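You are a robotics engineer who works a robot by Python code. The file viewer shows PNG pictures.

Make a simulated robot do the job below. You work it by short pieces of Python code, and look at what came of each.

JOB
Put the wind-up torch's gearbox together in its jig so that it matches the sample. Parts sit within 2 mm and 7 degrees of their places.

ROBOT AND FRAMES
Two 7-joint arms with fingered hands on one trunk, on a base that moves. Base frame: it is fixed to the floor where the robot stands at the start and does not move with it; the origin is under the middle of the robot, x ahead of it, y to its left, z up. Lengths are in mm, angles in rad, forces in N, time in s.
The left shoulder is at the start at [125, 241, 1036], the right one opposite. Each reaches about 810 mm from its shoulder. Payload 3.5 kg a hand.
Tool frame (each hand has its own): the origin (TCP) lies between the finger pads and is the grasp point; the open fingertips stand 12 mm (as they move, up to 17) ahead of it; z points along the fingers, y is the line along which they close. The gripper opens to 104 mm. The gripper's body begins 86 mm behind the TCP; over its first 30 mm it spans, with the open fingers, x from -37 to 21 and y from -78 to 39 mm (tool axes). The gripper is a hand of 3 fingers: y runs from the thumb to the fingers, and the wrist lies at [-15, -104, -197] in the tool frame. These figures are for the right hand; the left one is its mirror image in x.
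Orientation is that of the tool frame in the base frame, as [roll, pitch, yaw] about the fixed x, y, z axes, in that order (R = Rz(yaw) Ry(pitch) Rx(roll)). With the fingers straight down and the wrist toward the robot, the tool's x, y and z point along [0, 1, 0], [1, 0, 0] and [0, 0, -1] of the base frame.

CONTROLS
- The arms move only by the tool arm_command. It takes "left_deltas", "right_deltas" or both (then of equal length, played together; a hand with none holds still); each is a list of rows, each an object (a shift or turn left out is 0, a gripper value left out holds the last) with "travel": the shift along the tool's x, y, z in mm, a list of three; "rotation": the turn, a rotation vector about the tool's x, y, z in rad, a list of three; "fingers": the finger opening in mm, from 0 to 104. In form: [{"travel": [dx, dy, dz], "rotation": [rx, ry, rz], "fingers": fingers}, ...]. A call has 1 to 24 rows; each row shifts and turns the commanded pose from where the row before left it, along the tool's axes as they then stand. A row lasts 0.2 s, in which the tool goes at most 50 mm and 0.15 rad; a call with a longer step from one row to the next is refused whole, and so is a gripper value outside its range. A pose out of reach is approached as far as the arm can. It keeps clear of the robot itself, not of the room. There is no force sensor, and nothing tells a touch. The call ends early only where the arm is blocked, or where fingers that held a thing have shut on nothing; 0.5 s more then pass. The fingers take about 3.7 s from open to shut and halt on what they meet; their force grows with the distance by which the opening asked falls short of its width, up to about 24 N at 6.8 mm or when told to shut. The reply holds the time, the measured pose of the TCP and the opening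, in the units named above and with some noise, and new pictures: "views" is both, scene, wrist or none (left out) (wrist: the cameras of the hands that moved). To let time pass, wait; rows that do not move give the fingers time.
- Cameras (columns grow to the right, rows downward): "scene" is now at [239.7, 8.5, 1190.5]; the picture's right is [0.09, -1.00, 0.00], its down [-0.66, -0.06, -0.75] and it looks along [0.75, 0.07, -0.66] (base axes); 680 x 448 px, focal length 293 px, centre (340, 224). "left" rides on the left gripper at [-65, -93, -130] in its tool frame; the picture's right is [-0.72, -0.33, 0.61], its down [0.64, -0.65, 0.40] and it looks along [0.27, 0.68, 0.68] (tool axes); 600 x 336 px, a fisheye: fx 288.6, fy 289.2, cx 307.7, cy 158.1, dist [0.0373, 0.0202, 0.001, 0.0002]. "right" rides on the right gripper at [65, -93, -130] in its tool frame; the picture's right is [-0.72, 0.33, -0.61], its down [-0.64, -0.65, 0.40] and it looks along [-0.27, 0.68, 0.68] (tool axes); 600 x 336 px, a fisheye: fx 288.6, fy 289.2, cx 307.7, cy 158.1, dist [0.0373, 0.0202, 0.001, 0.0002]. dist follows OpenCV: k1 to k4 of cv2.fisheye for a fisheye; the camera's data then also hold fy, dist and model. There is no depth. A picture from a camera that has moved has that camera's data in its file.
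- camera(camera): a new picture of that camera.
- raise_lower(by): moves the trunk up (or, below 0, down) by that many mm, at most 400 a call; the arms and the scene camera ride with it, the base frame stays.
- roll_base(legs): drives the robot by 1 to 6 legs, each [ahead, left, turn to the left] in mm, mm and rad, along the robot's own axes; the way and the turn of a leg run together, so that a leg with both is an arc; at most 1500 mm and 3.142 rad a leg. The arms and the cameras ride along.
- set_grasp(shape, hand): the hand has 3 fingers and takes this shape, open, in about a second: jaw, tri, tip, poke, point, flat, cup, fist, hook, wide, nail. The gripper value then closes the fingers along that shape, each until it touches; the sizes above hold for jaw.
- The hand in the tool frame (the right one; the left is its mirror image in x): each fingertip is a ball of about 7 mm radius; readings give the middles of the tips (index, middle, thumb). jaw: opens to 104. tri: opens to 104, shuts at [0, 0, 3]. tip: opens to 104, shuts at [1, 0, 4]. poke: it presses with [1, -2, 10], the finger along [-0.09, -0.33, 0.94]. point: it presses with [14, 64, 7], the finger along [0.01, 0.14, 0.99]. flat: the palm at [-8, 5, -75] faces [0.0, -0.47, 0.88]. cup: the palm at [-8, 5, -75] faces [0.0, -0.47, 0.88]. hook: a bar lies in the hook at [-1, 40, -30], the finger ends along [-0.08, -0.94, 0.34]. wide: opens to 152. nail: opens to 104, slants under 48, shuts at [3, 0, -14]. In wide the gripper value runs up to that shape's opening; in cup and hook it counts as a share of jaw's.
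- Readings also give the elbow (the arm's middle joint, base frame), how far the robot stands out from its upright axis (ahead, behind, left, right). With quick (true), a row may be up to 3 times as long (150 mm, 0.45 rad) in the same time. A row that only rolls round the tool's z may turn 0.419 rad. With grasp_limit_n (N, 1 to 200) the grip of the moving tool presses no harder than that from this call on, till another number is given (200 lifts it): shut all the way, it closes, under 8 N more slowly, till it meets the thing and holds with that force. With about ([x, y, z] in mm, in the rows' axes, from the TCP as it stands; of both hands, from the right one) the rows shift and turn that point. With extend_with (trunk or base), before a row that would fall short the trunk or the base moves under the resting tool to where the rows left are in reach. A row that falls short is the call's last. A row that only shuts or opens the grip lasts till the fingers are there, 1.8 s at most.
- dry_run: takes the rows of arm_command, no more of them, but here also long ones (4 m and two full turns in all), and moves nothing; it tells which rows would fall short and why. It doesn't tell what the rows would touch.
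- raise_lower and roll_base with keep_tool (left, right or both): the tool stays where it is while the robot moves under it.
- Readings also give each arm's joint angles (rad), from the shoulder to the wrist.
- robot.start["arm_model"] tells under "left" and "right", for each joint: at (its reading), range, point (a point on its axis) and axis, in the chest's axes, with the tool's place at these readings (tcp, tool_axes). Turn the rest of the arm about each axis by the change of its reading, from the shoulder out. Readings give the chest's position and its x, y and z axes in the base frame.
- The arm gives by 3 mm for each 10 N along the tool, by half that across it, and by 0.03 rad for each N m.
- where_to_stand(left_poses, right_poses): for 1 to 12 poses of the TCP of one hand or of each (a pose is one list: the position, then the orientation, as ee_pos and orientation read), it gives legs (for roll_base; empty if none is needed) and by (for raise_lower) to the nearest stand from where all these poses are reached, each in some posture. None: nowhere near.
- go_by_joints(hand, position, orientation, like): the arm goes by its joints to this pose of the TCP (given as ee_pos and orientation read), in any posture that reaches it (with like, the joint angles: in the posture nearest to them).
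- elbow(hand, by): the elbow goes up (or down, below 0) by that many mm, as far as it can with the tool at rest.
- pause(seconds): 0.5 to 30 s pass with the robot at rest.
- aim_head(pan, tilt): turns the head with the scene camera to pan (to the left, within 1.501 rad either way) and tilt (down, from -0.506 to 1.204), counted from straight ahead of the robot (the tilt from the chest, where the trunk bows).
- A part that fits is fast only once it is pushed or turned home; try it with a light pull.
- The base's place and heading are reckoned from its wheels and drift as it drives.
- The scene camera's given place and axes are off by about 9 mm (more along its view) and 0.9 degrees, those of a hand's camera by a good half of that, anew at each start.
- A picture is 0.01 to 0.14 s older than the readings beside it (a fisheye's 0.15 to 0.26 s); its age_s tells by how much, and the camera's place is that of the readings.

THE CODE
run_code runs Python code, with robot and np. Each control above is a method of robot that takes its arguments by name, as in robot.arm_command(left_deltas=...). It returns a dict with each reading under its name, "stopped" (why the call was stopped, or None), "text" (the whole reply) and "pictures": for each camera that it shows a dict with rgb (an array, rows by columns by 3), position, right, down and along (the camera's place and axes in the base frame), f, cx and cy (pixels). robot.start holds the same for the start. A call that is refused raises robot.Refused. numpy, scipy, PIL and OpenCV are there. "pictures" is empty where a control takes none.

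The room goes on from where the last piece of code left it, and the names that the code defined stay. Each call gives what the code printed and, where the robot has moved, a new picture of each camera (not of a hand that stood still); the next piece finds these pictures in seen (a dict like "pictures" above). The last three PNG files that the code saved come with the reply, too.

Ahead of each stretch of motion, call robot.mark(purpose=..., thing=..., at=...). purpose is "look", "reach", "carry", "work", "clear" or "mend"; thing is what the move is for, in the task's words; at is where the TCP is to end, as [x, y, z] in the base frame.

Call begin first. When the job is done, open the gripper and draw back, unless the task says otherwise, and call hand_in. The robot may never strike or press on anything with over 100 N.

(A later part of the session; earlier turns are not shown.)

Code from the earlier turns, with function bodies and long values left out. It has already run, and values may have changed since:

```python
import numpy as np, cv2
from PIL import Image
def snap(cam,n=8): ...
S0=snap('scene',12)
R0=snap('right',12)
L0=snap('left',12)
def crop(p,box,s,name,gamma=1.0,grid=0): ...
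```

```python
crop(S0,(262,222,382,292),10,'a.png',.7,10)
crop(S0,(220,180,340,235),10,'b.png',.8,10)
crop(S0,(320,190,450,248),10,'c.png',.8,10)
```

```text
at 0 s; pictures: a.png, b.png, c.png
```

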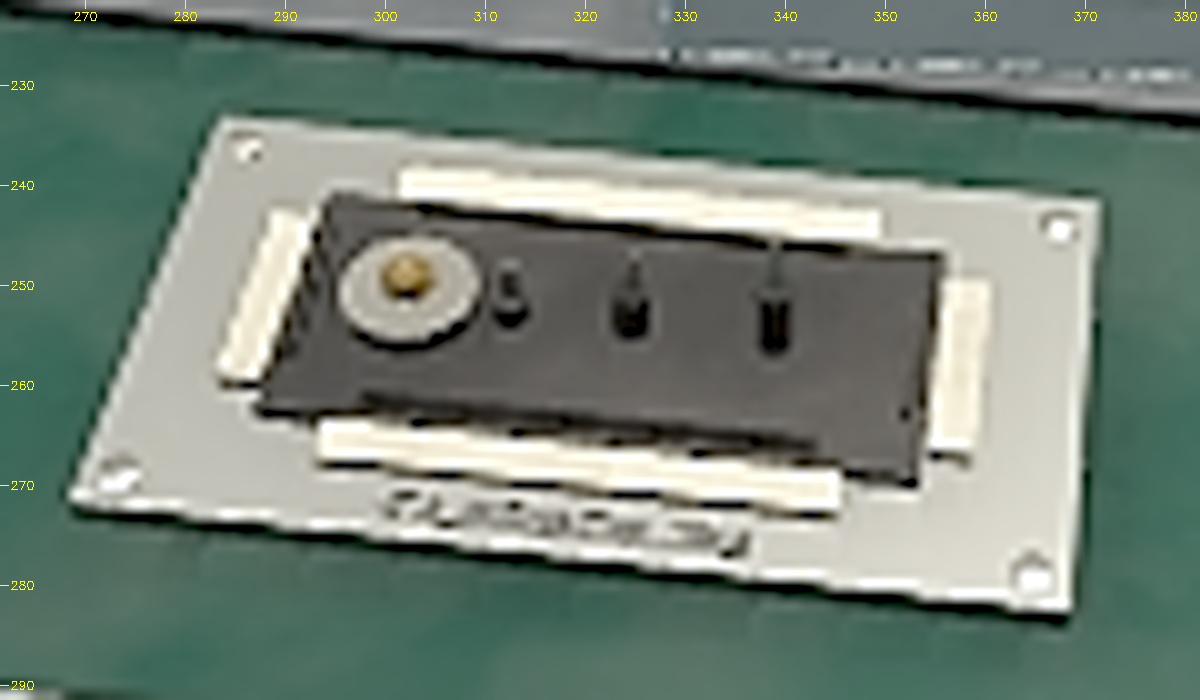

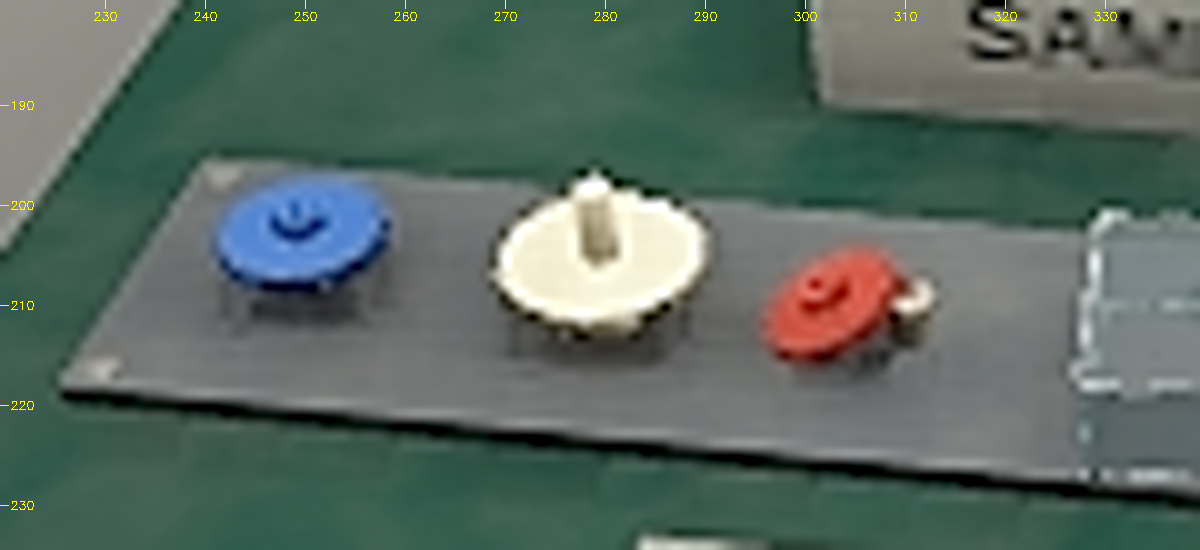

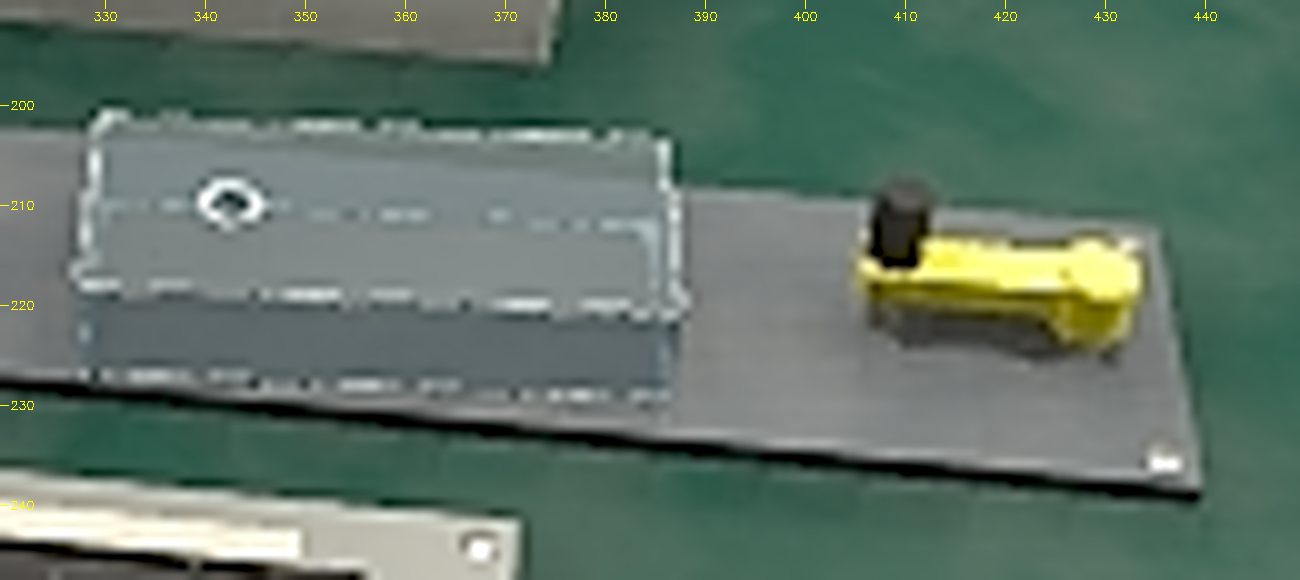

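```python
from scipy.spatial.transform import Rotation as Rot
from scipy.optimize import least_squares
np.set_printoptions(precision=2,suppress=True,linewidth=160)
CAL={'scene':np.zeros(6),'left':np.zeros(6),'right':np.zeros(6)}
V={}
def addview(name,p,cam):
    p=dict(p); p['cam']=cam; p.pop('all',None)
    M=np.array([p['right'],p['down'],p['along']]).T
    U,_,Vt=np.linalg.svd(M); p['R']=U@Vt
    V[name]=p; return p
def pose(p,cal=None):
    c=(cal or CAL)[p['cam']]
    R=p['R']@Rot.from_rotvec(c[3:6]).as_matrix(); t=p['position']+p['R']@c[:3]
    d=p.get('d')
    if d is not None:
        t=t+d[:3]; R=Rot.from_rotvec(d[3:]).as_matrix()@R
    return R,t
def projc(p,Xc):
    if p.get('model')=='fisheye':
        r=np.hypot(Xc[:,0],Xc[:,1]); th=np.arctan2(r,Xc[:,2]); k=p['dist']
        td=th*(1+k[0]*th**2+k[1]*th**4+k[2]*th**6+k[3]*th**8); s=td/np.maximum(r,1e-9)
        return np.c_[p['f']*Xc[:,0]*s+p['cx'],p['fy']*Xc[:,1]*s+p['cy']]
    return np.c_[p['f']*Xc[:,0]/Xc[:,2]+p['cx']-.5,p['f']*Xc[:,1]/Xc[:,2]+p['cy']-.5]
def proj(p,X,cal=None):
    R,t=pose(p,cal); X=np.atleast_2d(np.array(X,float))
    return projc(p,(X-t)@R)
def ray(p,uv):
    R,t=pose(p)
    if p.get('model')=='fisheye':
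        x=(uv[0]-p['cx'])/p['f']; y=(uv[1]-p['cy'])/p['fy']; td=np.hypot(x,y); th=td;k=p['dist']
        for i in range(30): th=td/(1+k[0]*th**2+k[1]*th**4+k[2]*th**6+k[3]*th**8)
        d=np.array([x/td*np.sin(th),y/td*np.sin(th),np.cos(th)])
    else:
        d=np.array([(uv[0]-p['cx']+.5)/p['f'],(uv[1]-p['cy']+.5)/p['f'],1]); d/=np.linalg.norm(d)
    return t,R@d
def onz(p,uv,z):
    t,d=ray(p,uv); return t+d*(z-t[2])/d[2]
def tri(obs):
    A=np.zeros((3,3));b=np.zeros(3)
    for v,uv in obs.items():
        t,d=ray(V[v],uv);M=np.eye(3)-np.outer(d,d);A+=M;b+=M@t
    return np.linalg.solve(A,b)
addview('S0',S0,'scene');addview('R0',R0,'right');addview('L0',L0,'left')
OBS={}
def ob(view,org,s,**pts):
    for k,(X,Y) in pts.items():
        OBS.setdefault(k,{})[view]=np.array([org[0]+X/s-.5,org[1]+Y/s-.5])
ob('R0',(60,0),9,JFL=(524,454),JNL=(95,706),Wtop=(741,122),Rtop=(864,348),peg=(929,415),Wc=(719,192))
ob('R0',(60,60),9,JFR=(1158,532),JNR=(793,868),BFL=(534,46),BNL=(298,198),BNR=(761,661),BFR=(974,482),P1=(580,214),P2=(672,286),P3=(783,369),M=(507,162),hole=(1155,76))
ob('R0',(155,0),7,CFL=(213,355),CNL=(77,457),CNR=(446,778),CFR=(562,655),knob=(656,812),hub=(752,954),TNR=(696,1133),TFR=(838,950),SNL=(220,33),SNR=(652,443),SFR=(805,326),SNRb=(572,548),SNLb=(160,156),Sknob=(826,162),Shub=(674,134))
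ob('L0',(345,55),10,TFL=(80,690),TNL=(250,944),Wtop=(512,378),Rtop=(750,283),peg=(822,217),Wc=(545,425),Btop=(277,633))
ob('L0',(425,45),9,JFL=(66,623),JNL=(366,953),JFR=(694,94),JNR=(1059,358),BFL=(233,588),BNL=(410,768),BFR=(670,221),BNR=(873,373),P1=(465,494),P2=(547,407),P3=(645,296),M=(395,573),hole=(264,65))
ob('L0',(355,0),7,CFL=(554,392),CNL=(692,483),CNR=(990,198),CFR=(842,127),knob=(1006,40),TNR=(1272,66),SNL=(186,413),SNR=(614,52),SNLb=(253,513),SNRb=(667,168),SFL=(49,292))
ob('S0',(262,222),10,JFL=(222,116),JNL=(68,499),JFR=(1102,201),JNR=(1070,612),BFL=(329,192),BNL=(256,408),BFR=(945,254),BNR=(917,482),P1=(510,262),P2=(632,256),P3=(774,246),M=(406,269))
ob('S0',(220,180),10,TFL=(205,156),TNL=(58,388),Wtop=(593,186),Rtop=(818,287),peg=(913,295),Wc=(601,257),Btop=(296,210),SNLb=(820,106))
ob('S0',(320,190),10,CFL=(98,116),CNL=(78,283),CNR=(682,313),CFR=(665,138),hole=(231,202),knob=(905,195),hub=(1106,268),TNR=(1201,488),TFR=(1157,224),SNRb=(548,66))
ob('S0',(295,130),12,SNL=(64,513),SNR=(982,590),SFR=(998,340),SFL=(163,282),Sknob=(897,97),Shub=(706,212))
PT={}
def bundle(verbose=True,sig=0.4,flat=()):
    names=[k for k in OBS if len(OBS[k])>=2]
    cams=['scene','left','right']
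    x0=np.r_[np.concatenate([CAL[c] for c in cams]),np.concatenate([tri(OBS[k]) for k in names])]
    byv={}
    for i,k in enumerate(names):
        for v,uv in OBS[k].items(): byv.setdefault(v,[]).append((i,uv))
    def f(x):
        cal={c:x[6*i:6*i+6] for i,c in enumerate(cams)}; X=x[18:].reshape(-1,3); r=[]
        for v,l in byv.items():
            r.append(((proj(V[v],X[[i for i,_ in l]],cal)-np.array([u for _,u in l]))/sig).ravel())
        for c in cams:
            s=1 if c=='scene' else .55
            r.append(cal[c]/(s*np.array([5,5,7,.009,.009,.009])))
        for g in flat:
            z=np.array([X[names.index(k),2] for k in g]); r.append((z-z.mean())/.2)
        return np.concatenate(r)
    s=least_squares(f,x0,x_scale='jac')
    for i,c in enumerate(cams): CAL[c]=s.x[6*i:6*i+6]
    for i,k in enumerate(names):
        PT[k]=s.x[18+3*i:21+3*i]
        if verbose: print(k,PT[k],{v:round(float(np.linalg.norm(proj(V[v],PT[k])[0]-uv)),1) for v,uv in OBS[k].items()})
    print({c:(CAL[c][:3],np.degrees(CAL[c][3:])) for c in cams},s.cost)
FLAT=[['JFL','JNL','JFR','JNR'],['BFL','BNL','BFR','BNR'],['TFL','TNL','TFR','TNR'],['SNL','SNR','SFR','SFL'],['CFL','CNL','CNR','CFR']]
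bundle(flat=FLAT)
```

```text
JFL [631.95 144.16 819.72] {'R0': 0.3, 'L0': 0.1, 'S0': 0.2}
JNL [539.22 148.07 819.69] {'R0': 0.3, 'L0': 0.2, 'S0': 0.3}
Wtop [695.94 165.13 852.29] {'R0': 0.3, 'L0': 0.5, 'S0': 0.3}
Rtop [691.92 119.96 833.58] {'R0': 0.4, 'L0': 0.4, 'S0': 0.3}
peg [692.58 101.35 832.21] {'R0': 0.2, 'L0': 0.1, 'S0': 0.2}
Wc [696.53 165.29 834.79] {'R0': 0.1, 'L0': 0.3, 'S0': 0.2}
JFR [625.05 -20.62 819.7 ] {'R0': 0.1, 'L0': 0.1, 'S0': 0.1}
JNR [532.46 -16.32 819.68] {'R0': 0.2, 'L0': 0.1, 'S0': 0.2}
BFL [610.34 118.57 823.37] {'R0': 0.2, 'L0': 0.2, 'S0': 0.1}
BNL [558.37 120.36 823.33] {'R0': 0.3, 'L0': 0.2, 'S0': 0.2}
BNR [553.57   9.4  823.34] {'R0': 0.1, 'L0': 0.0, 'S0': 0.1}
BFR [605.33   7.21 823.34] {'R0': 0.1, 'L0': 0.1, 'S0': 0.1}
P1 [582.72  80.95 838.09] {'R0': 0.2, 'L0': 0.1, 'S0': 0.3}
P2 [582.31  60.03 841.71] {'R0': 0.2, 'L0': 0.1, 'S0': 0.3}
P3 [580.51  35.44 848.65] {'R0': 0.1, 'L0': 0.2, 'S0': 0.2}
M [583.76  98.82 833.  ] {'R0': 0.1, 'L0': 0.0, 'S0': 0.1}
hole [681.42  37.27 844.7 ] {'R0': 0.1, 'L0': 0.0, 'S0': 0.0}
CFL [706.64  65.78 844.87] {'R0': 0.1, 'L0': 0.3, 'S0': 0.2}
CNL [654.47  63.93 844.84] {'R0': 0.1, 'L0': 0.3, 'S0': 0.1}
CNR [656.77 -48.05 844.86] {'R0': 0.1, 'L0': 0.1, 'S0': 0.1}
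CFR [709.43 -47.08 844.87] {'R0': 0.2, 'L0': 0.3, 'S0': 0.3}
knob [683.66 -89.23 854.06] {'R0': 0.3, 'L0': 0.2, 'S0': 0.2}
hub [ 679.39 -128.38  843.28] {'R0': 0.0, 'S0': 0.0}
TNR [ 644.22 -145.24  821.74] {'R0': 0.3, 'L0': 0.1, 'S0': 0.3}
TFR [ 720.46 -149.09  821.74] {'R0': 0.2, 'S0': 0.2}
SNL [778.04 137.03 862.86] {'R0': 0.2, 'L0': 0.1, 'S0': 0.2}
SNR [770.67 -25.81 862.84] {'R0': 0.1, 'L0': 0.3, 'S0': 0.5}
SFR [857.91 -29.06 862.87] {'R0': 0.3, 'S0': 0.4}
SNRb [769.85 -25.98 817.71] {'R0': 0.1, 'L0': 0.0, 'S0': 0.1}
SNLb [778.95 137.72 816.13] {'R0': 0.0, 'L0': 0.1, 'S0': 0.1}
Sknob [832.88  -6.58 922.62] {'R0': 0.3, 'S0': 0.3}
Shub [812.69  26.   909.63] {'R0': 0.0, 'S0': 0.0}
TFL [738.47 264.58 821.74] {'L0': 0.1, 'S0': 0.1}
TNL [661.52 267.32 821.73] {'L0': 0.2, 'S0': 0.2}
Btop [697.05 227.12 841.05] {'L0': 0.1, 'S0': 0.1}
SFL [864.78 133.79 862.87] {'L0': 0.2, 'S0': 0.2}
{'scene': (array([ 1.16, -6.82, -2.17]), array([ 0.  ,  0.43, -0.2 ])), 'left': (array([-0.05,  0.76, -0.2 ]), array([-0.32, -0.24,  0.05])), 'right': (array([-0.97,  1.17,  1.41]), array([-0.3 ,  0.15, -0.05]))} 16.382593124141387
at 0 s; pictures: none, as the robot has not moved
```

```python
from scipy import ndimage as ndi
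def frame_n(a,b):
    return Rot.from_rotvec([a,b,0]).as_matrix()
def cylpts(c,R,r,z0,z1,n=72):
    t=np.linspace(0,2*np.pi,n,endpoint=False)
    P=np.r_[np.c_[r*np.cos(t),r*np.sin(t),np.full(n,z0)],np.c_[r*np.cos(t),r*np.sin(t),np.full(n,z1)]]
    return P@R.T+c
def chan(p,col):
    a=p['rgb'].astype(float)
    if col=='red': return a[...,0]-.5*(a[...,1]+a[...,2])
    if col=='blue': return a[...,2]-a[...,0]
    if col=='yellow': return .5*(a[...,0]+a[...,1])-a[...,2]
    return a.mean(2)
def contour(p,col,c0,rmax,n=48,thr=None):
    I=chan(p,col); out=[]
    rr=np.arange(0,rmax,.1)
    for t in np.linspace(0,2*np.pi,n,endpoint=False):
        d=np.array([np.cos(t),np.sin(t)]); q=c0+rr[:,None]*d
        v=ndi.map_coordinates(I,[q[:,1],q[:,0]],order=1,mode='nearest')
        i=np.where(v>thr)[0]
        if len(i) and i[-1]<len(rr)-1 and 1<q[i[-1],1]<I.shape[0]-2: out.append(q[i[-1]])
    return np.array(out)
def hulldist(U,Q):
    t=np.linspace(0,2*np.pi,180,endpoint=False); N=np.c_[np.cos(t),np.sin(t)]
    h=(U@N.T).max(0); return (Q@N.T-h).max(1)
for col,c0,thr,views,rm in [('red',PT['Rtop']-[0,1,4],45,['S0','R0','L0'],12),('blue',PT['Btop']-[0,0,5],50,['S0','R0','L0'],13),('white',PT['Wc'],150,['S0','R0','L0'],14)]:
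    C={v:contour(V[v],col,proj(V[v],c0)[0],rm,thr=thr) for v in views}
    def f(x):
        P=cylpts(x[:3],frame_n(x[3],x[4]),x[5],*((-1.5,1.5) if col!='white' else (0,0)))
        return np.concatenate([hulldist(proj(V[v],P),C[v]) for v in views])
    s=least_squares(f,np.r_[c0,-.3 if col=='red' else 0,0,15],loss='soft_l1',f_scale=.3)
    print(col,s.x,np.degrees(s.x[3:5]),np.std(s.fun))
crop(S0,(290,198,320,222),24,'a.png',.8,10)
crop(R0,(143,30,173,55),24,'b.png',.8,10)
crop(L0,(407,70,437,95),24,'c.png',.8,10)
```

```text
red [693.18 118.07 828.8   -0.34  -0.04  14.93] [-19.31  -2.26] 0.17689410009542422
blue [699.75 227.95 834.25  -0.01   0.03  16.93] [-0.42  1.62] 0.17625938692175983
white [696.91 165.27 834.91   4.24  -4.68  20.64] [ 242.96 -268.1 ] 0.29866725443160297
at 0 s; pictures: a.png, b.png, c.png
```

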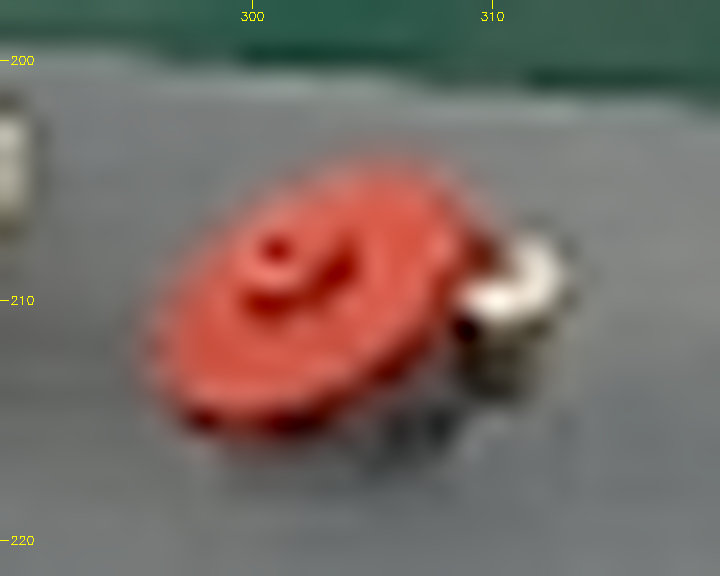

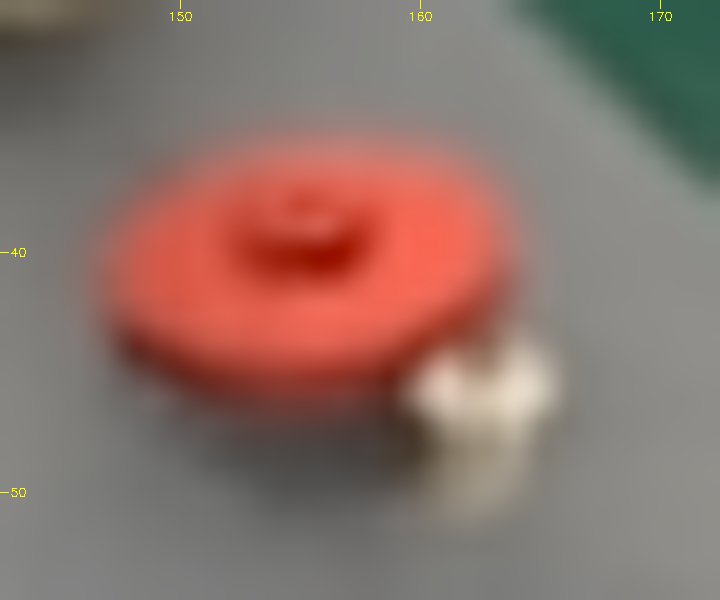

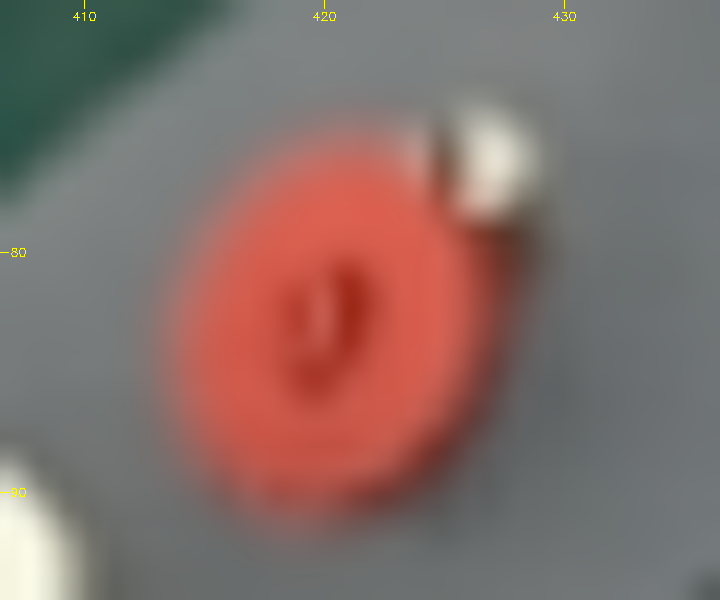

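```python
ST=dict(robot.start)
def Rm(o): return Rot.from_euler('xyz',o).as_matrix()
def eul(R): return Rot.from_matrix(R).as_euler('xyz')
RD=np.array([[0,1,0],[1,0,0],[0,0,-1.]]).T
def rv(v): return Rot.from_rotvec(v).as_matrix()
def Rz(d): return rv([0,0,np.radians(d)])
def Rx(d): return rv([np.radians(d),0,0])
def Ry(d): return rv([0,np.radians(d),0])
CMD={h:(np.array(ST[h+'_ee_pos'],float),Rm(ST[h+'_orientation'])) for h in('left','right')}
def meas(h): return np.array(ST[h+'_ee_pos'],float),Rm(ST[h+'_orientation'])
def interp(a,b,n,ease=True):
    w=Rot.from_matrix(a[1].T@b[1]).as_rotvec(); out=[]
    for i in range(1,n+1):
        s=i/n
        if ease: s=.5*s+.5*(3*s*s-2*s**3)
        out.append((a[0]+(np.array(b[0],float)-a[0])*s,a[1]@rv(w*s)))
    return out
def nsteps(a,b,v=30,w=.11):
    return int(max(1,np.ceil(np.linalg.norm(np.array(b[0])-a[0])/v),np.ceil(Rot.from_matrix(a[1].T@b[1]).magnitude()/w)))
def rows(a,path,fingers=None):
    out=[];p,R=a
    for i,(q,Q) in enumerate(path):
        r={'travel':[float(x) for x in R.T@(q-p)],'rotation':[float(x) for x in Rot.from_matrix(R.T@Q).as_rotvec()]}
        f=fingers[i] if isinstance(fingers,(list,np.ndarray)) else fingers
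        if f is not None: r['fingers']=float(f)
        out.append(r);p,R=q,Q
    return out
def report(hs=('left','right')):
    for h in hs:
        p,R=meas(h)
        print(h,p,'err',p-CMD[h][0],np.degrees(Rot.from_matrix(R@CMD[h][1].T).as_rotvec()),'w',ST[h+'_gripper_width'],ST[h+'_fingertips'],'q',ST[h+'_joint angles'])
    print('t',ST['t'],'stopped',ST['stopped'],'chest',ST['chest position'],ST['robot x, y, heading'])
def play(left=None,right=None,fl=None,fr=None,**kw):
    a={}
    if left: a['left_deltas']=rows(CMD['left'],left,fl)
    if right: a['right_deltas']=rows(CMD['right'],right,fr)
    r=robot.arm_command(**a,**kw); ST.update(r)
    if left: CMD['left']=left[-1]
    if right: CMD['right']=right[-1]
    report([h for h,x in(('left',left),('right',right)) if x])
    if r['stopped']: print(r['text'])
    return r
def dry(h,path):
    r=robot.dry_run(**{h+'_deltas':rows(CMD[h],[(np.array(p,float),R) for p,R in path])}); return r['text']
AM=robot.start['arm_model']
def fk(h,q,full=False):
    m=AM[h]; R=np.eye(3); t=np.zeros(3); pts=[]
    for i in range(7):
        p=np.array(m['point'][i]); pts.append(R@p+t)
        Ri=rv(np.array(m['axis'][i])*(q[i]-m['at'][i])); t=R@(p-Ri@p)+t; R=R@Ri
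    C=np.array(ST['chest axes']).T; c=np.array(ST['chest position'])
    P=C@(R@np.array(m['tcp'])+t)+c; Q=C@R@np.array(m['tool_axes']).T
    return (P,Q,np.array(pts)@C.T+c) if full else (P,Q)
def ik(h,p,R,q0=None):
    rg=np.array(AM[h]['range']); q0=np.clip(ST[h+'_joint angles'] if q0 is None else q0,rg[:,0]+.02,rg[:,1]-.02)
    def f(q):
        P,Q=fk(h,q); return np.r_[P-p,300*Rot.from_matrix(Q@R.T).as_rotvec(),.5*(q-q0)]
    s=least_squares(f,q0,bounds=(rg[:,0],rg[:,1])); return s.x,np.linalg.norm(s.fun[:6])
MOUNT={}
for h,v in(('left','L0'),('right','R0')):
    p,R=meas(h); MOUNT[h]=(R.T@(V[v]['position']-p),R.T@V[v]['R']); print(h,MOUNT[h][0],fk(h,ST[h+'_joint angles'])[0])
def virt(h,p,R):
    v=dict(V['L0' if h=='left' else 'R0']); v['position']=np.array(p)+R@MOUNT[h][0]; v['R']=R@MOUNT[h][1]; v.pop('d',None); return v
Rred=frame_n(np.radians(-19.5),np.radians(-2))
print(dry('left',[([692,140,890],Rred@RD),([693,118,836],Rred@RD),([583,81,840],RD),([700,228,840],RD)]))
for h in('left','right'):
    for P in([682,9,845],[582,64,845]):
        out=[]
        for sg in(1,-1):
            q=None
            for yaw in range(0,200,15):
                q,e=ik(h,np.array(P),Rz(sg*yaw)@RD,q)
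                if e>1: break
            out.append((sg*(yaw-15),q))
        print(h,P,out)
```

```text
left [ -65.    -92.95 -127.25] [ 430.35  282.69 1103.36]
right [  65.28  -93.15 -128.62] [ 450.56 -142.59 1069.57]
every row is in reach
left fingertips at the last pose, as now bent (base frame): [[758.0, 221.0, 837.0], [759.0, 238.0, 836.0], [641.0, 227.0, 837.0]]
left [682, 9, 845] [(45, array([ 1.88, -0.4 , -1.57,  0.35,  0.94, -1.71,  1.75])), (-75, array([ 1.83, -0.13, -1.07,  0.2 ,  1.68, -1.43, -1.29]))]
left [582, 64, 845] [(120, array([ 2.08, -0.36, -2.57,  0.44,  2.5 , -2.01,  2.91])), (-150, array([ 1.96, -0.21, -2.38,  0.23,  2.8 , -2.01, -2.44]))]
right [682, 9, 845] [(75, array([ 1.84, -0.16, -1.12,  0.2 ,  1.73, -1.4 , -1.26])), (-45, array([ 1.88, -0.4 , -1.57,  0.4 ,  0.95, -1.72,  1.79]))]
right [582, 64, 845] [(120, array([ 1.85, -0.33, -1.23,  0.2 ,  1.86, -1.75, -1.76])), (-60, array([ 1.92, -0.4 , -1.63,  0.75,  1.22, -2.01,  2.36]))]
at 0 s; pictures: scene
```

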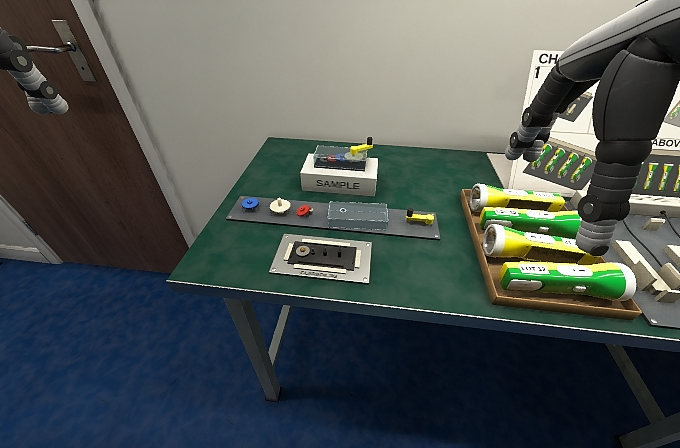

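```python
def P6(p,R): return [float(x) for x in list(p)+list(eul(R))]
print('table edge',onz(V['S0'],(168,282),817),onz(V['S0'],(670,338),817), 'leg',onz(V['S0'],(273,399),0))
print('torch tray',[onz(V['S0'],u,830) for u in[(461,190),(492,302),(640,314)]])
LG=[P6([693,118,836],Rred@RD),P6([700,228,842],RD),P6([583,81,838],RD),P6([580,35,848],RD)]
for nm,l,r in[('right cover',LG,[P6([682,9,843],RD),P6([582,64,845],Rz(177.5)@RD),P6([582,64,890],Rz(177.5)@RD)]),
   ('right cover rev',LG,[P6([682,9,843],Rz(181)@RD),P6([582,64,845],RD),P6([680,-125,845],Rz(174)@RD),P6([580,35,870],Rz(32)@RD)]),
   ('left all',LG+[P6([682,9,843],RD),P6([582,64,845],Rz(177.5)@RD),P6([582,64,890],Rz(177.5)@RD),P6([680,-125,845],Rz(-6)@RD),P6([580,35,880],Rz(-148)@RD)],None)]:
    kw={'left_poses':l}
    if r: kw['right_poses']=r
    print(nm,robot.where_to_stand(**kw)['text'])
c0=list(ST['chest position'])
def sweep(h,a,ya,b,yb,T=np.eye(3),q=None):
    worst=0
    for s in np.linspace(0,1,7): q,e=ik(h,np.array(a),Rz(ya*s)@T@RD,q)
    qa=q
    for s in np.linspace(0,1,13):
        q,e=ik(h,np.array(a)*(1-s)+np.array(b)*s,Rz(ya*(1-s)+yb*s)@T@RD,q); worst=max(worst,e)
    return round(worst,1),qa,q
for dx,dz in[(0,0),(80,0),(130,0),(80,80),(130,80)]:
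    ST['chest position']=[c0[0]+dx,c0[1],c0[2]+dz]
    print(dx,dz)
    print('  R cover',sweep('right',[682,9,843],1,[582,64,880],177.5))
    print('  L cover',sweep('left',[682,9,843],1,[582,64,880],-182.5))
    print('  L crank',sweep('left',[680,-125,845],-6,[580,35,880],-148))
    print('  L gear',sweep('left',[700,228,842],0,[580,35,880],-2.5))
ST['chest position']=c0
```

```text
table edge [505.93 301.72 817.  ] [ 479.08 -429.74  817.  ] leg [601.12 275.17   0.  ]
torch tray [array([ 793.53, -214.07,  830.  ]), array([ 506.24, -195.64,  830.  ]), array([ 505.31, -399.27,  830.  ])]
right cover legs: [[150.0, 150.0, 0.0]]
by: 0.0
right cover rev legs: [[150.0, 0.0, 0.0], [0.0, 0.0, 0.262]]
by: -100.0
left all legs: [[150.0, 0.0, 0.0]]
by: 0.0
0 0
  R cover (np.float64(52.3), array([ 1.83,  0.11, -1.5 ,  1.22,  0.93, -1.33,  1.15]), array([ 1.99, -0.4 , -1.83,  0.22,  2.32, -2.01, -2.37]))
  L cover (np.float64(14.2), array([ 1.8 ,  0.15, -1.44,  1.26,  0.88, -1.38,  1.15]), array([ 2.13, -0.22, -2.52,  0.44,  2.86, -2.01, -2.69]))
  L crank (np.float64(0.0), array([ 1.86, -0.32, -1.51,  0.68,  0.99, -1.21,  0.98]), array([ 1.85, -0.07, -1.18,  0.49,  1.84, -1.99, -1.87]))
  L gear (np.float64(0.0), array([ 1.7 ,  0.69, -1.3 ,  1.46,  0.98, -1.24,  0.79]), array([ 1.78,  0.36, -1.34,  1.83,  0.9 , -1.65,  1.31]))
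80 0
  R cover (np.float64(0.0), array([ 1.82,  0.22, -1.5 ,  1.63,  0.89, -1.51,  1.39]), array([ 1.97, -0.35, -1.62,  0.47,  2.22, -2.01, -2.14]))
  L cover (np.float64(0.0), array([ 1.77,  0.26, -1.44,  1.67,  0.85, -1.57,  1.38]), array([ 1.92,  0.15, -1.51,  1.13,  2.15, -2.01, -2.06]))
  L crank (np.float64(0.0), array([ 1.84, -0.14, -1.52,  1.25,  0.9 , -1.44,  1.31]), array([ 1.73,  0.24, -1.19,  1.27,  2.  , -1.82, -1.42]))
  L gear (np.float64(0.0), array([ 1.65,  0.87, -1.28,  1.87,  0.94, -1.36,  0.99]), array([ 1.76,  0.38, -1.32,  2.13,  0.93, -1.84,  1.53]))
130 0
  R cover (np.float64(0.0), array([ 1.82,  0.25, -1.51,  1.84,  0.89, -1.62,  1.53]), array([ 1.8 , -0.17, -1.28,  1.  ,  1.99, -1.98, -1.75]))
  L cover (np.float64(0.0), array([ 1.76,  0.29, -1.44,  1.88,  0.85, -1.69,  1.51]), array([ 1.79,  0.24, -1.32,  1.44,  2.11, -2.01, -1.8 ]))
  L crank (np.float64(0.0), array([ 1.84, -0.11, -1.52,  1.47,  0.89, -1.56,  1.46]), array([ 1.7 ,  0.33, -1.2 ,  1.56,  2.04, -1.72, -1.26]))
  L gear (np.float64(0.0), array([ 1.63,  0.97, -1.27,  2.09,  0.93, -1.42,  1.09]), array([ 1.75,  0.35, -1.31,  2.29,  0.97, -1.96,  1.69]))
80 80
  R cover (np.float64(0.0), array([ 1.69,  0.21, -1.59,  1.6 ,  0.75, -1.41,  1.45]), array([ 1.75, -0.35, -1.44,  0.48,  1.88, -1.95, -2.18]))
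  L cover (np.float64(0.0), array([ 1.61,  0.26, -1.51,  1.64,  0.69, -1.47,  1.42]), array([ 1.69,  0.15, -1.4 ,  1.13,  1.9 , -1.99, -2.09]))
  L crank (np.float64(0.0), array([ 1.69, -0.15, -1.59,  1.21,  0.77, -1.34,  1.36]), array([ 1.65,  0.26, -1.35,  1.28,  1.97, -1.66, -1.54]))
  L gear (np.float64(0.0), array([ 1.5 ,  0.87, -1.34,  1.84,  0.78, -1.22,  1.04]), array([ 1.55,  0.4 , -1.4 ,  2.13,  0.68, -1.77,  1.51]))
130 80
  R cover (np.float64(0.0), array([ 1.67,  0.24, -1.61,  1.8 ,  0.72, -1.52,  1.58]), array([ 1.71, -0.15, -1.46,  1.  ,  1.98, -1.82, -1.86]))
  L cover (np.float64(0.0), array([ 1.59,  0.29, -1.52,  1.84,  0.66, -1.6 ,  1.54]), array([ 1.68,  0.25, -1.43,  1.44,  1.98, -1.89, -1.9 ]))
  L crank (np.float64(0.0), array([ 1.68, -0.11, -1.61,  1.44,  0.74, -1.47,  1.5 ]), array([ 1.66,  0.37, -1.41,  1.56,  2.01, -1.54, -1.4 ]))
  L gear (np.float64(0.0), array([ 1.46,  0.97, -1.35,  2.06,  0.73, -1.28,  1.15]), array([ 1.51,  0.37, -1.41,  2.29,  0.67, -1.91,  1.63]))
at 0 s; pictures: scene
```

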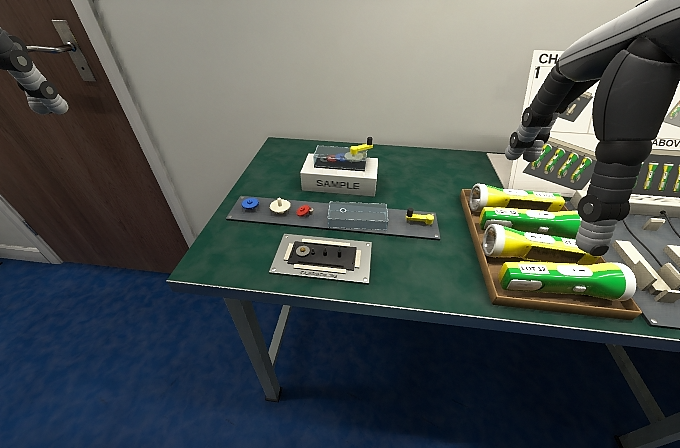

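```python
for v,uvs in(('R0',[(0,297),(40,305),(75,335)]),('L0',[(599,277),(570,300),(556,335)])):
    for u in uvs: print(v,u,[onz(V[v],u,z) for z in(0,300,700)])
crop(R0,(0,0,600,336),2,'a.png',.6)
crop(L0,(0,0,600,336),2,'b.png',.6)
for h,v in(('left','L0'),('right','R0')):
    p,R=meas(h); print(h,proj(V[v],np.array(ST[h+'_fingertips'])@R.T+p)*2)
```

```text
R0 (0, 297) [array([127.1 , 196.41,   0.  ]), array([184.95, 127.75, 300.  ]), array([262.09,  36.21, 700.  ])]
R0 (40, 305) [array([192.72,  71.48,   0.  ]), array([234.11,  34.17, 300.  ]), array([289.3 , -15.58, 700.  ])]
R0 (75, 335) [array([180.13, -83.89,   0.  ]), array([224.68, -82.22, 300.  ]), array([284.07, -79.99, 700.  ])]
L0 (599, 277) [array([191.85, -61.98,   0.  ]), array([227.36,   6.25, 300.  ]), array([274.7 ,  97.22, 700.  ])]
L0 (570, 300) [array([194.25,  68.88,   0.  ]), array([229.17, 105.23, 300.  ]), array([275.73, 153.69, 700.  ])]
L0 (556, 335) [array([123.32, 178.31,   0.  ]), array([175.52, 188.  , 300.  ]), array([245.12, 200.91, 700.  ])]
left [[583.81 290.99]
 [552.29 321.15]
 [705.86 607.04]]
right [[648.09 289.25]
 [678.69 319.26]
 [527.31 608.96]]
at 0 s; pictures: a.png, b.png
```

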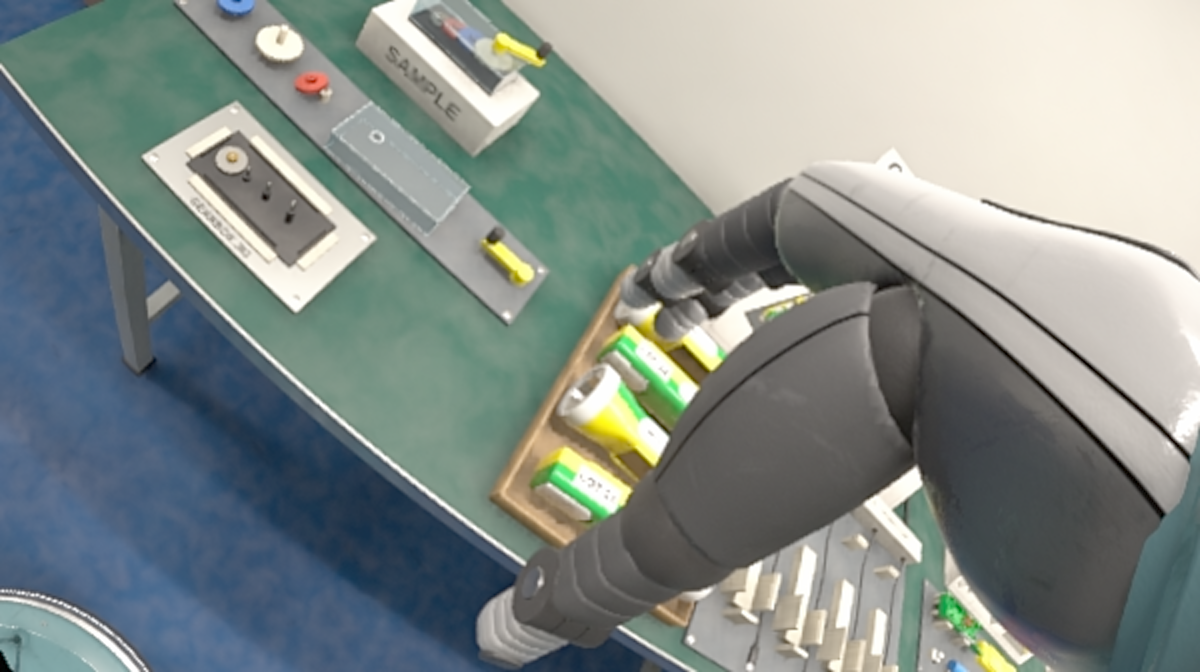

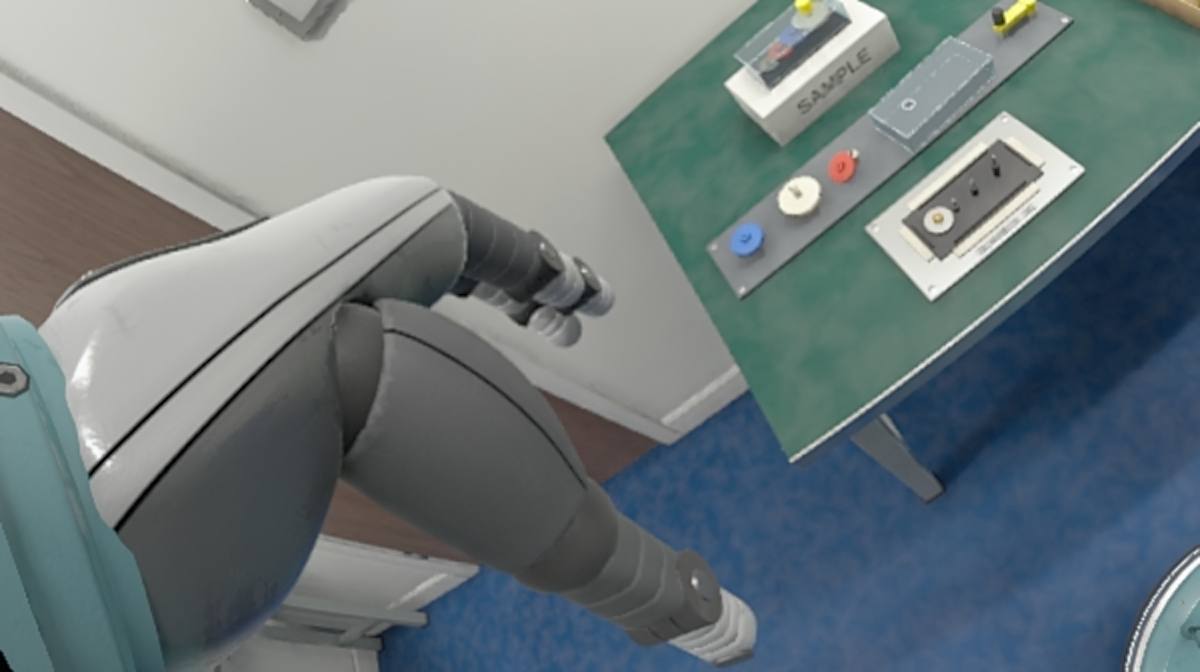

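```python
robot.mark(purpose='reach',thing='red gear',at=[541,283,1104])
r=robot.roll_base(legs=[[110,0,0]]); ST.update(r); print(r['text'])
for h in CMD: CMD[h]=meas(h)
S1=addview('S1',snap('scene',6),'scene');R1=addview('R1',snap('right',12),'right');L1=addview('L1',snap('left',12),'left')
for h,v in(('left','L1'),('right','R1')):
    p,R=meas(h); print(R.T@(V[v]['position']-p),np.degrees(Rot.from_matrix(MOUNT[h][1].T@R.T@V[v]['R']).as_rotvec()))
def show(v,box,s,name,pts=None,lines=None,gamma=.75,grid=10,lab=True):
    p=V[v] if isinstance(v,str) else v
    H,W=p['rgb'].shape[:2]; box=[int(max(0,box[0])),int(max(0,box[1])),int(min(W,box[2])),int(min(H,box[3]))]
    a=crop(p,box,s,None,gamma,grid)
    tf=lambda X:((proj(p,X)-np.array(box[:2])+.5)*s-.5)
    for k,X in (pts or {}).items():
        u=tf(X)[0]
        if np.abs(u).max()<1e4:
            u=tuple(int(round(x)) for x in u); cv2.circle(a,u,2,(255,0,255),-1)
            if lab: cv2.putText(a,str(k),(u[0]+4,u[1]-4),0,.4,(255,0,255),1)
    for L in (lines or []):
        cv2.polylines(a,[np.round(tf(L)*16).astype(np.int32)],False,(0,255,255),1,cv2.LINE_AA,4)
    if name: Image.fromarray(a).save(name)
    print(name,'box',box,'s',s)
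    return a
def around(v,X,w,h=None):
    u=proj(V[v] if isinstance(v,str) else v,X)[0]; h=h or w
    return [int(u[0]-w),int(u[1]-h),int(u[0]+w),int(u[1]+h)]
for v,n in(('S1','a.png'),('R1','b.png'),('L1','c.png')): show(v,around(v,[650,60,825],135,90),5,n,PT,lab=False)
```

```text
t: 1.6
left_ee_pos: [541.2, 281.8, 1103.1]
left_orientation: [-3.14, 0.0, 1.573]
left_gripper_width: 103.5
left_shape: jaw
left_fingertips: [[-5.9, 58.0, 2.8], [11.7, 59.6, 4.4], [0.2, -58.5, 2.6]]
left_joint angles: [2.213, 1.072, -0.876, 2.11, 1.669, -2.011, 1.009]
left_elbow: [383.6, 495.3, 1106.9]
right_ee_pos: [561.1, -142.9, 1068.7]
right_orientation: [3.141, 0.001, 1.572]
right_gripper_width: 103.6
right_shape: jaw
right_fingertips: [[6.2, 57.6, 2.6], [-11.0, 59.0, 4.3], [-0.1, -59.2, 1.9]]
right_joint angles: [2.192, 0.644, -1.011, 2.138, 1.538, -2.011, 1.414]
right_elbow: [474.3, -403.4, 1131.1]
trunk travel left (down, up): [-136.0, 618.0]
robot x, y, heading: [112.4, -1.1, 0.005]
stands out: [526.0, 240.0, 569.0, 474.0]
chest position: [215.9, -1.2, 1043.0]
chest axes: [[0.9558, 0.0002, -0.294], [-0.0002, 1.0, 0.0], [0.294, 0.0001, 0.9558]]
head pan, tilt: [0.091, 0.723]
[ -64.7   -92.95 -128.35] [-0.13 -0.13  0.06]
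[  66.08  -93.84 -129.92] [-0.06  0.03  0.1 ]
a.png box [186, 183, 456, 363] s 5
b.png box [0, 24, 246, 204] s 5
c.png box [371, 20, 600, 200] s 5
at 2 s; pictures: scene, right, left, a.png, b.png, c.png
```

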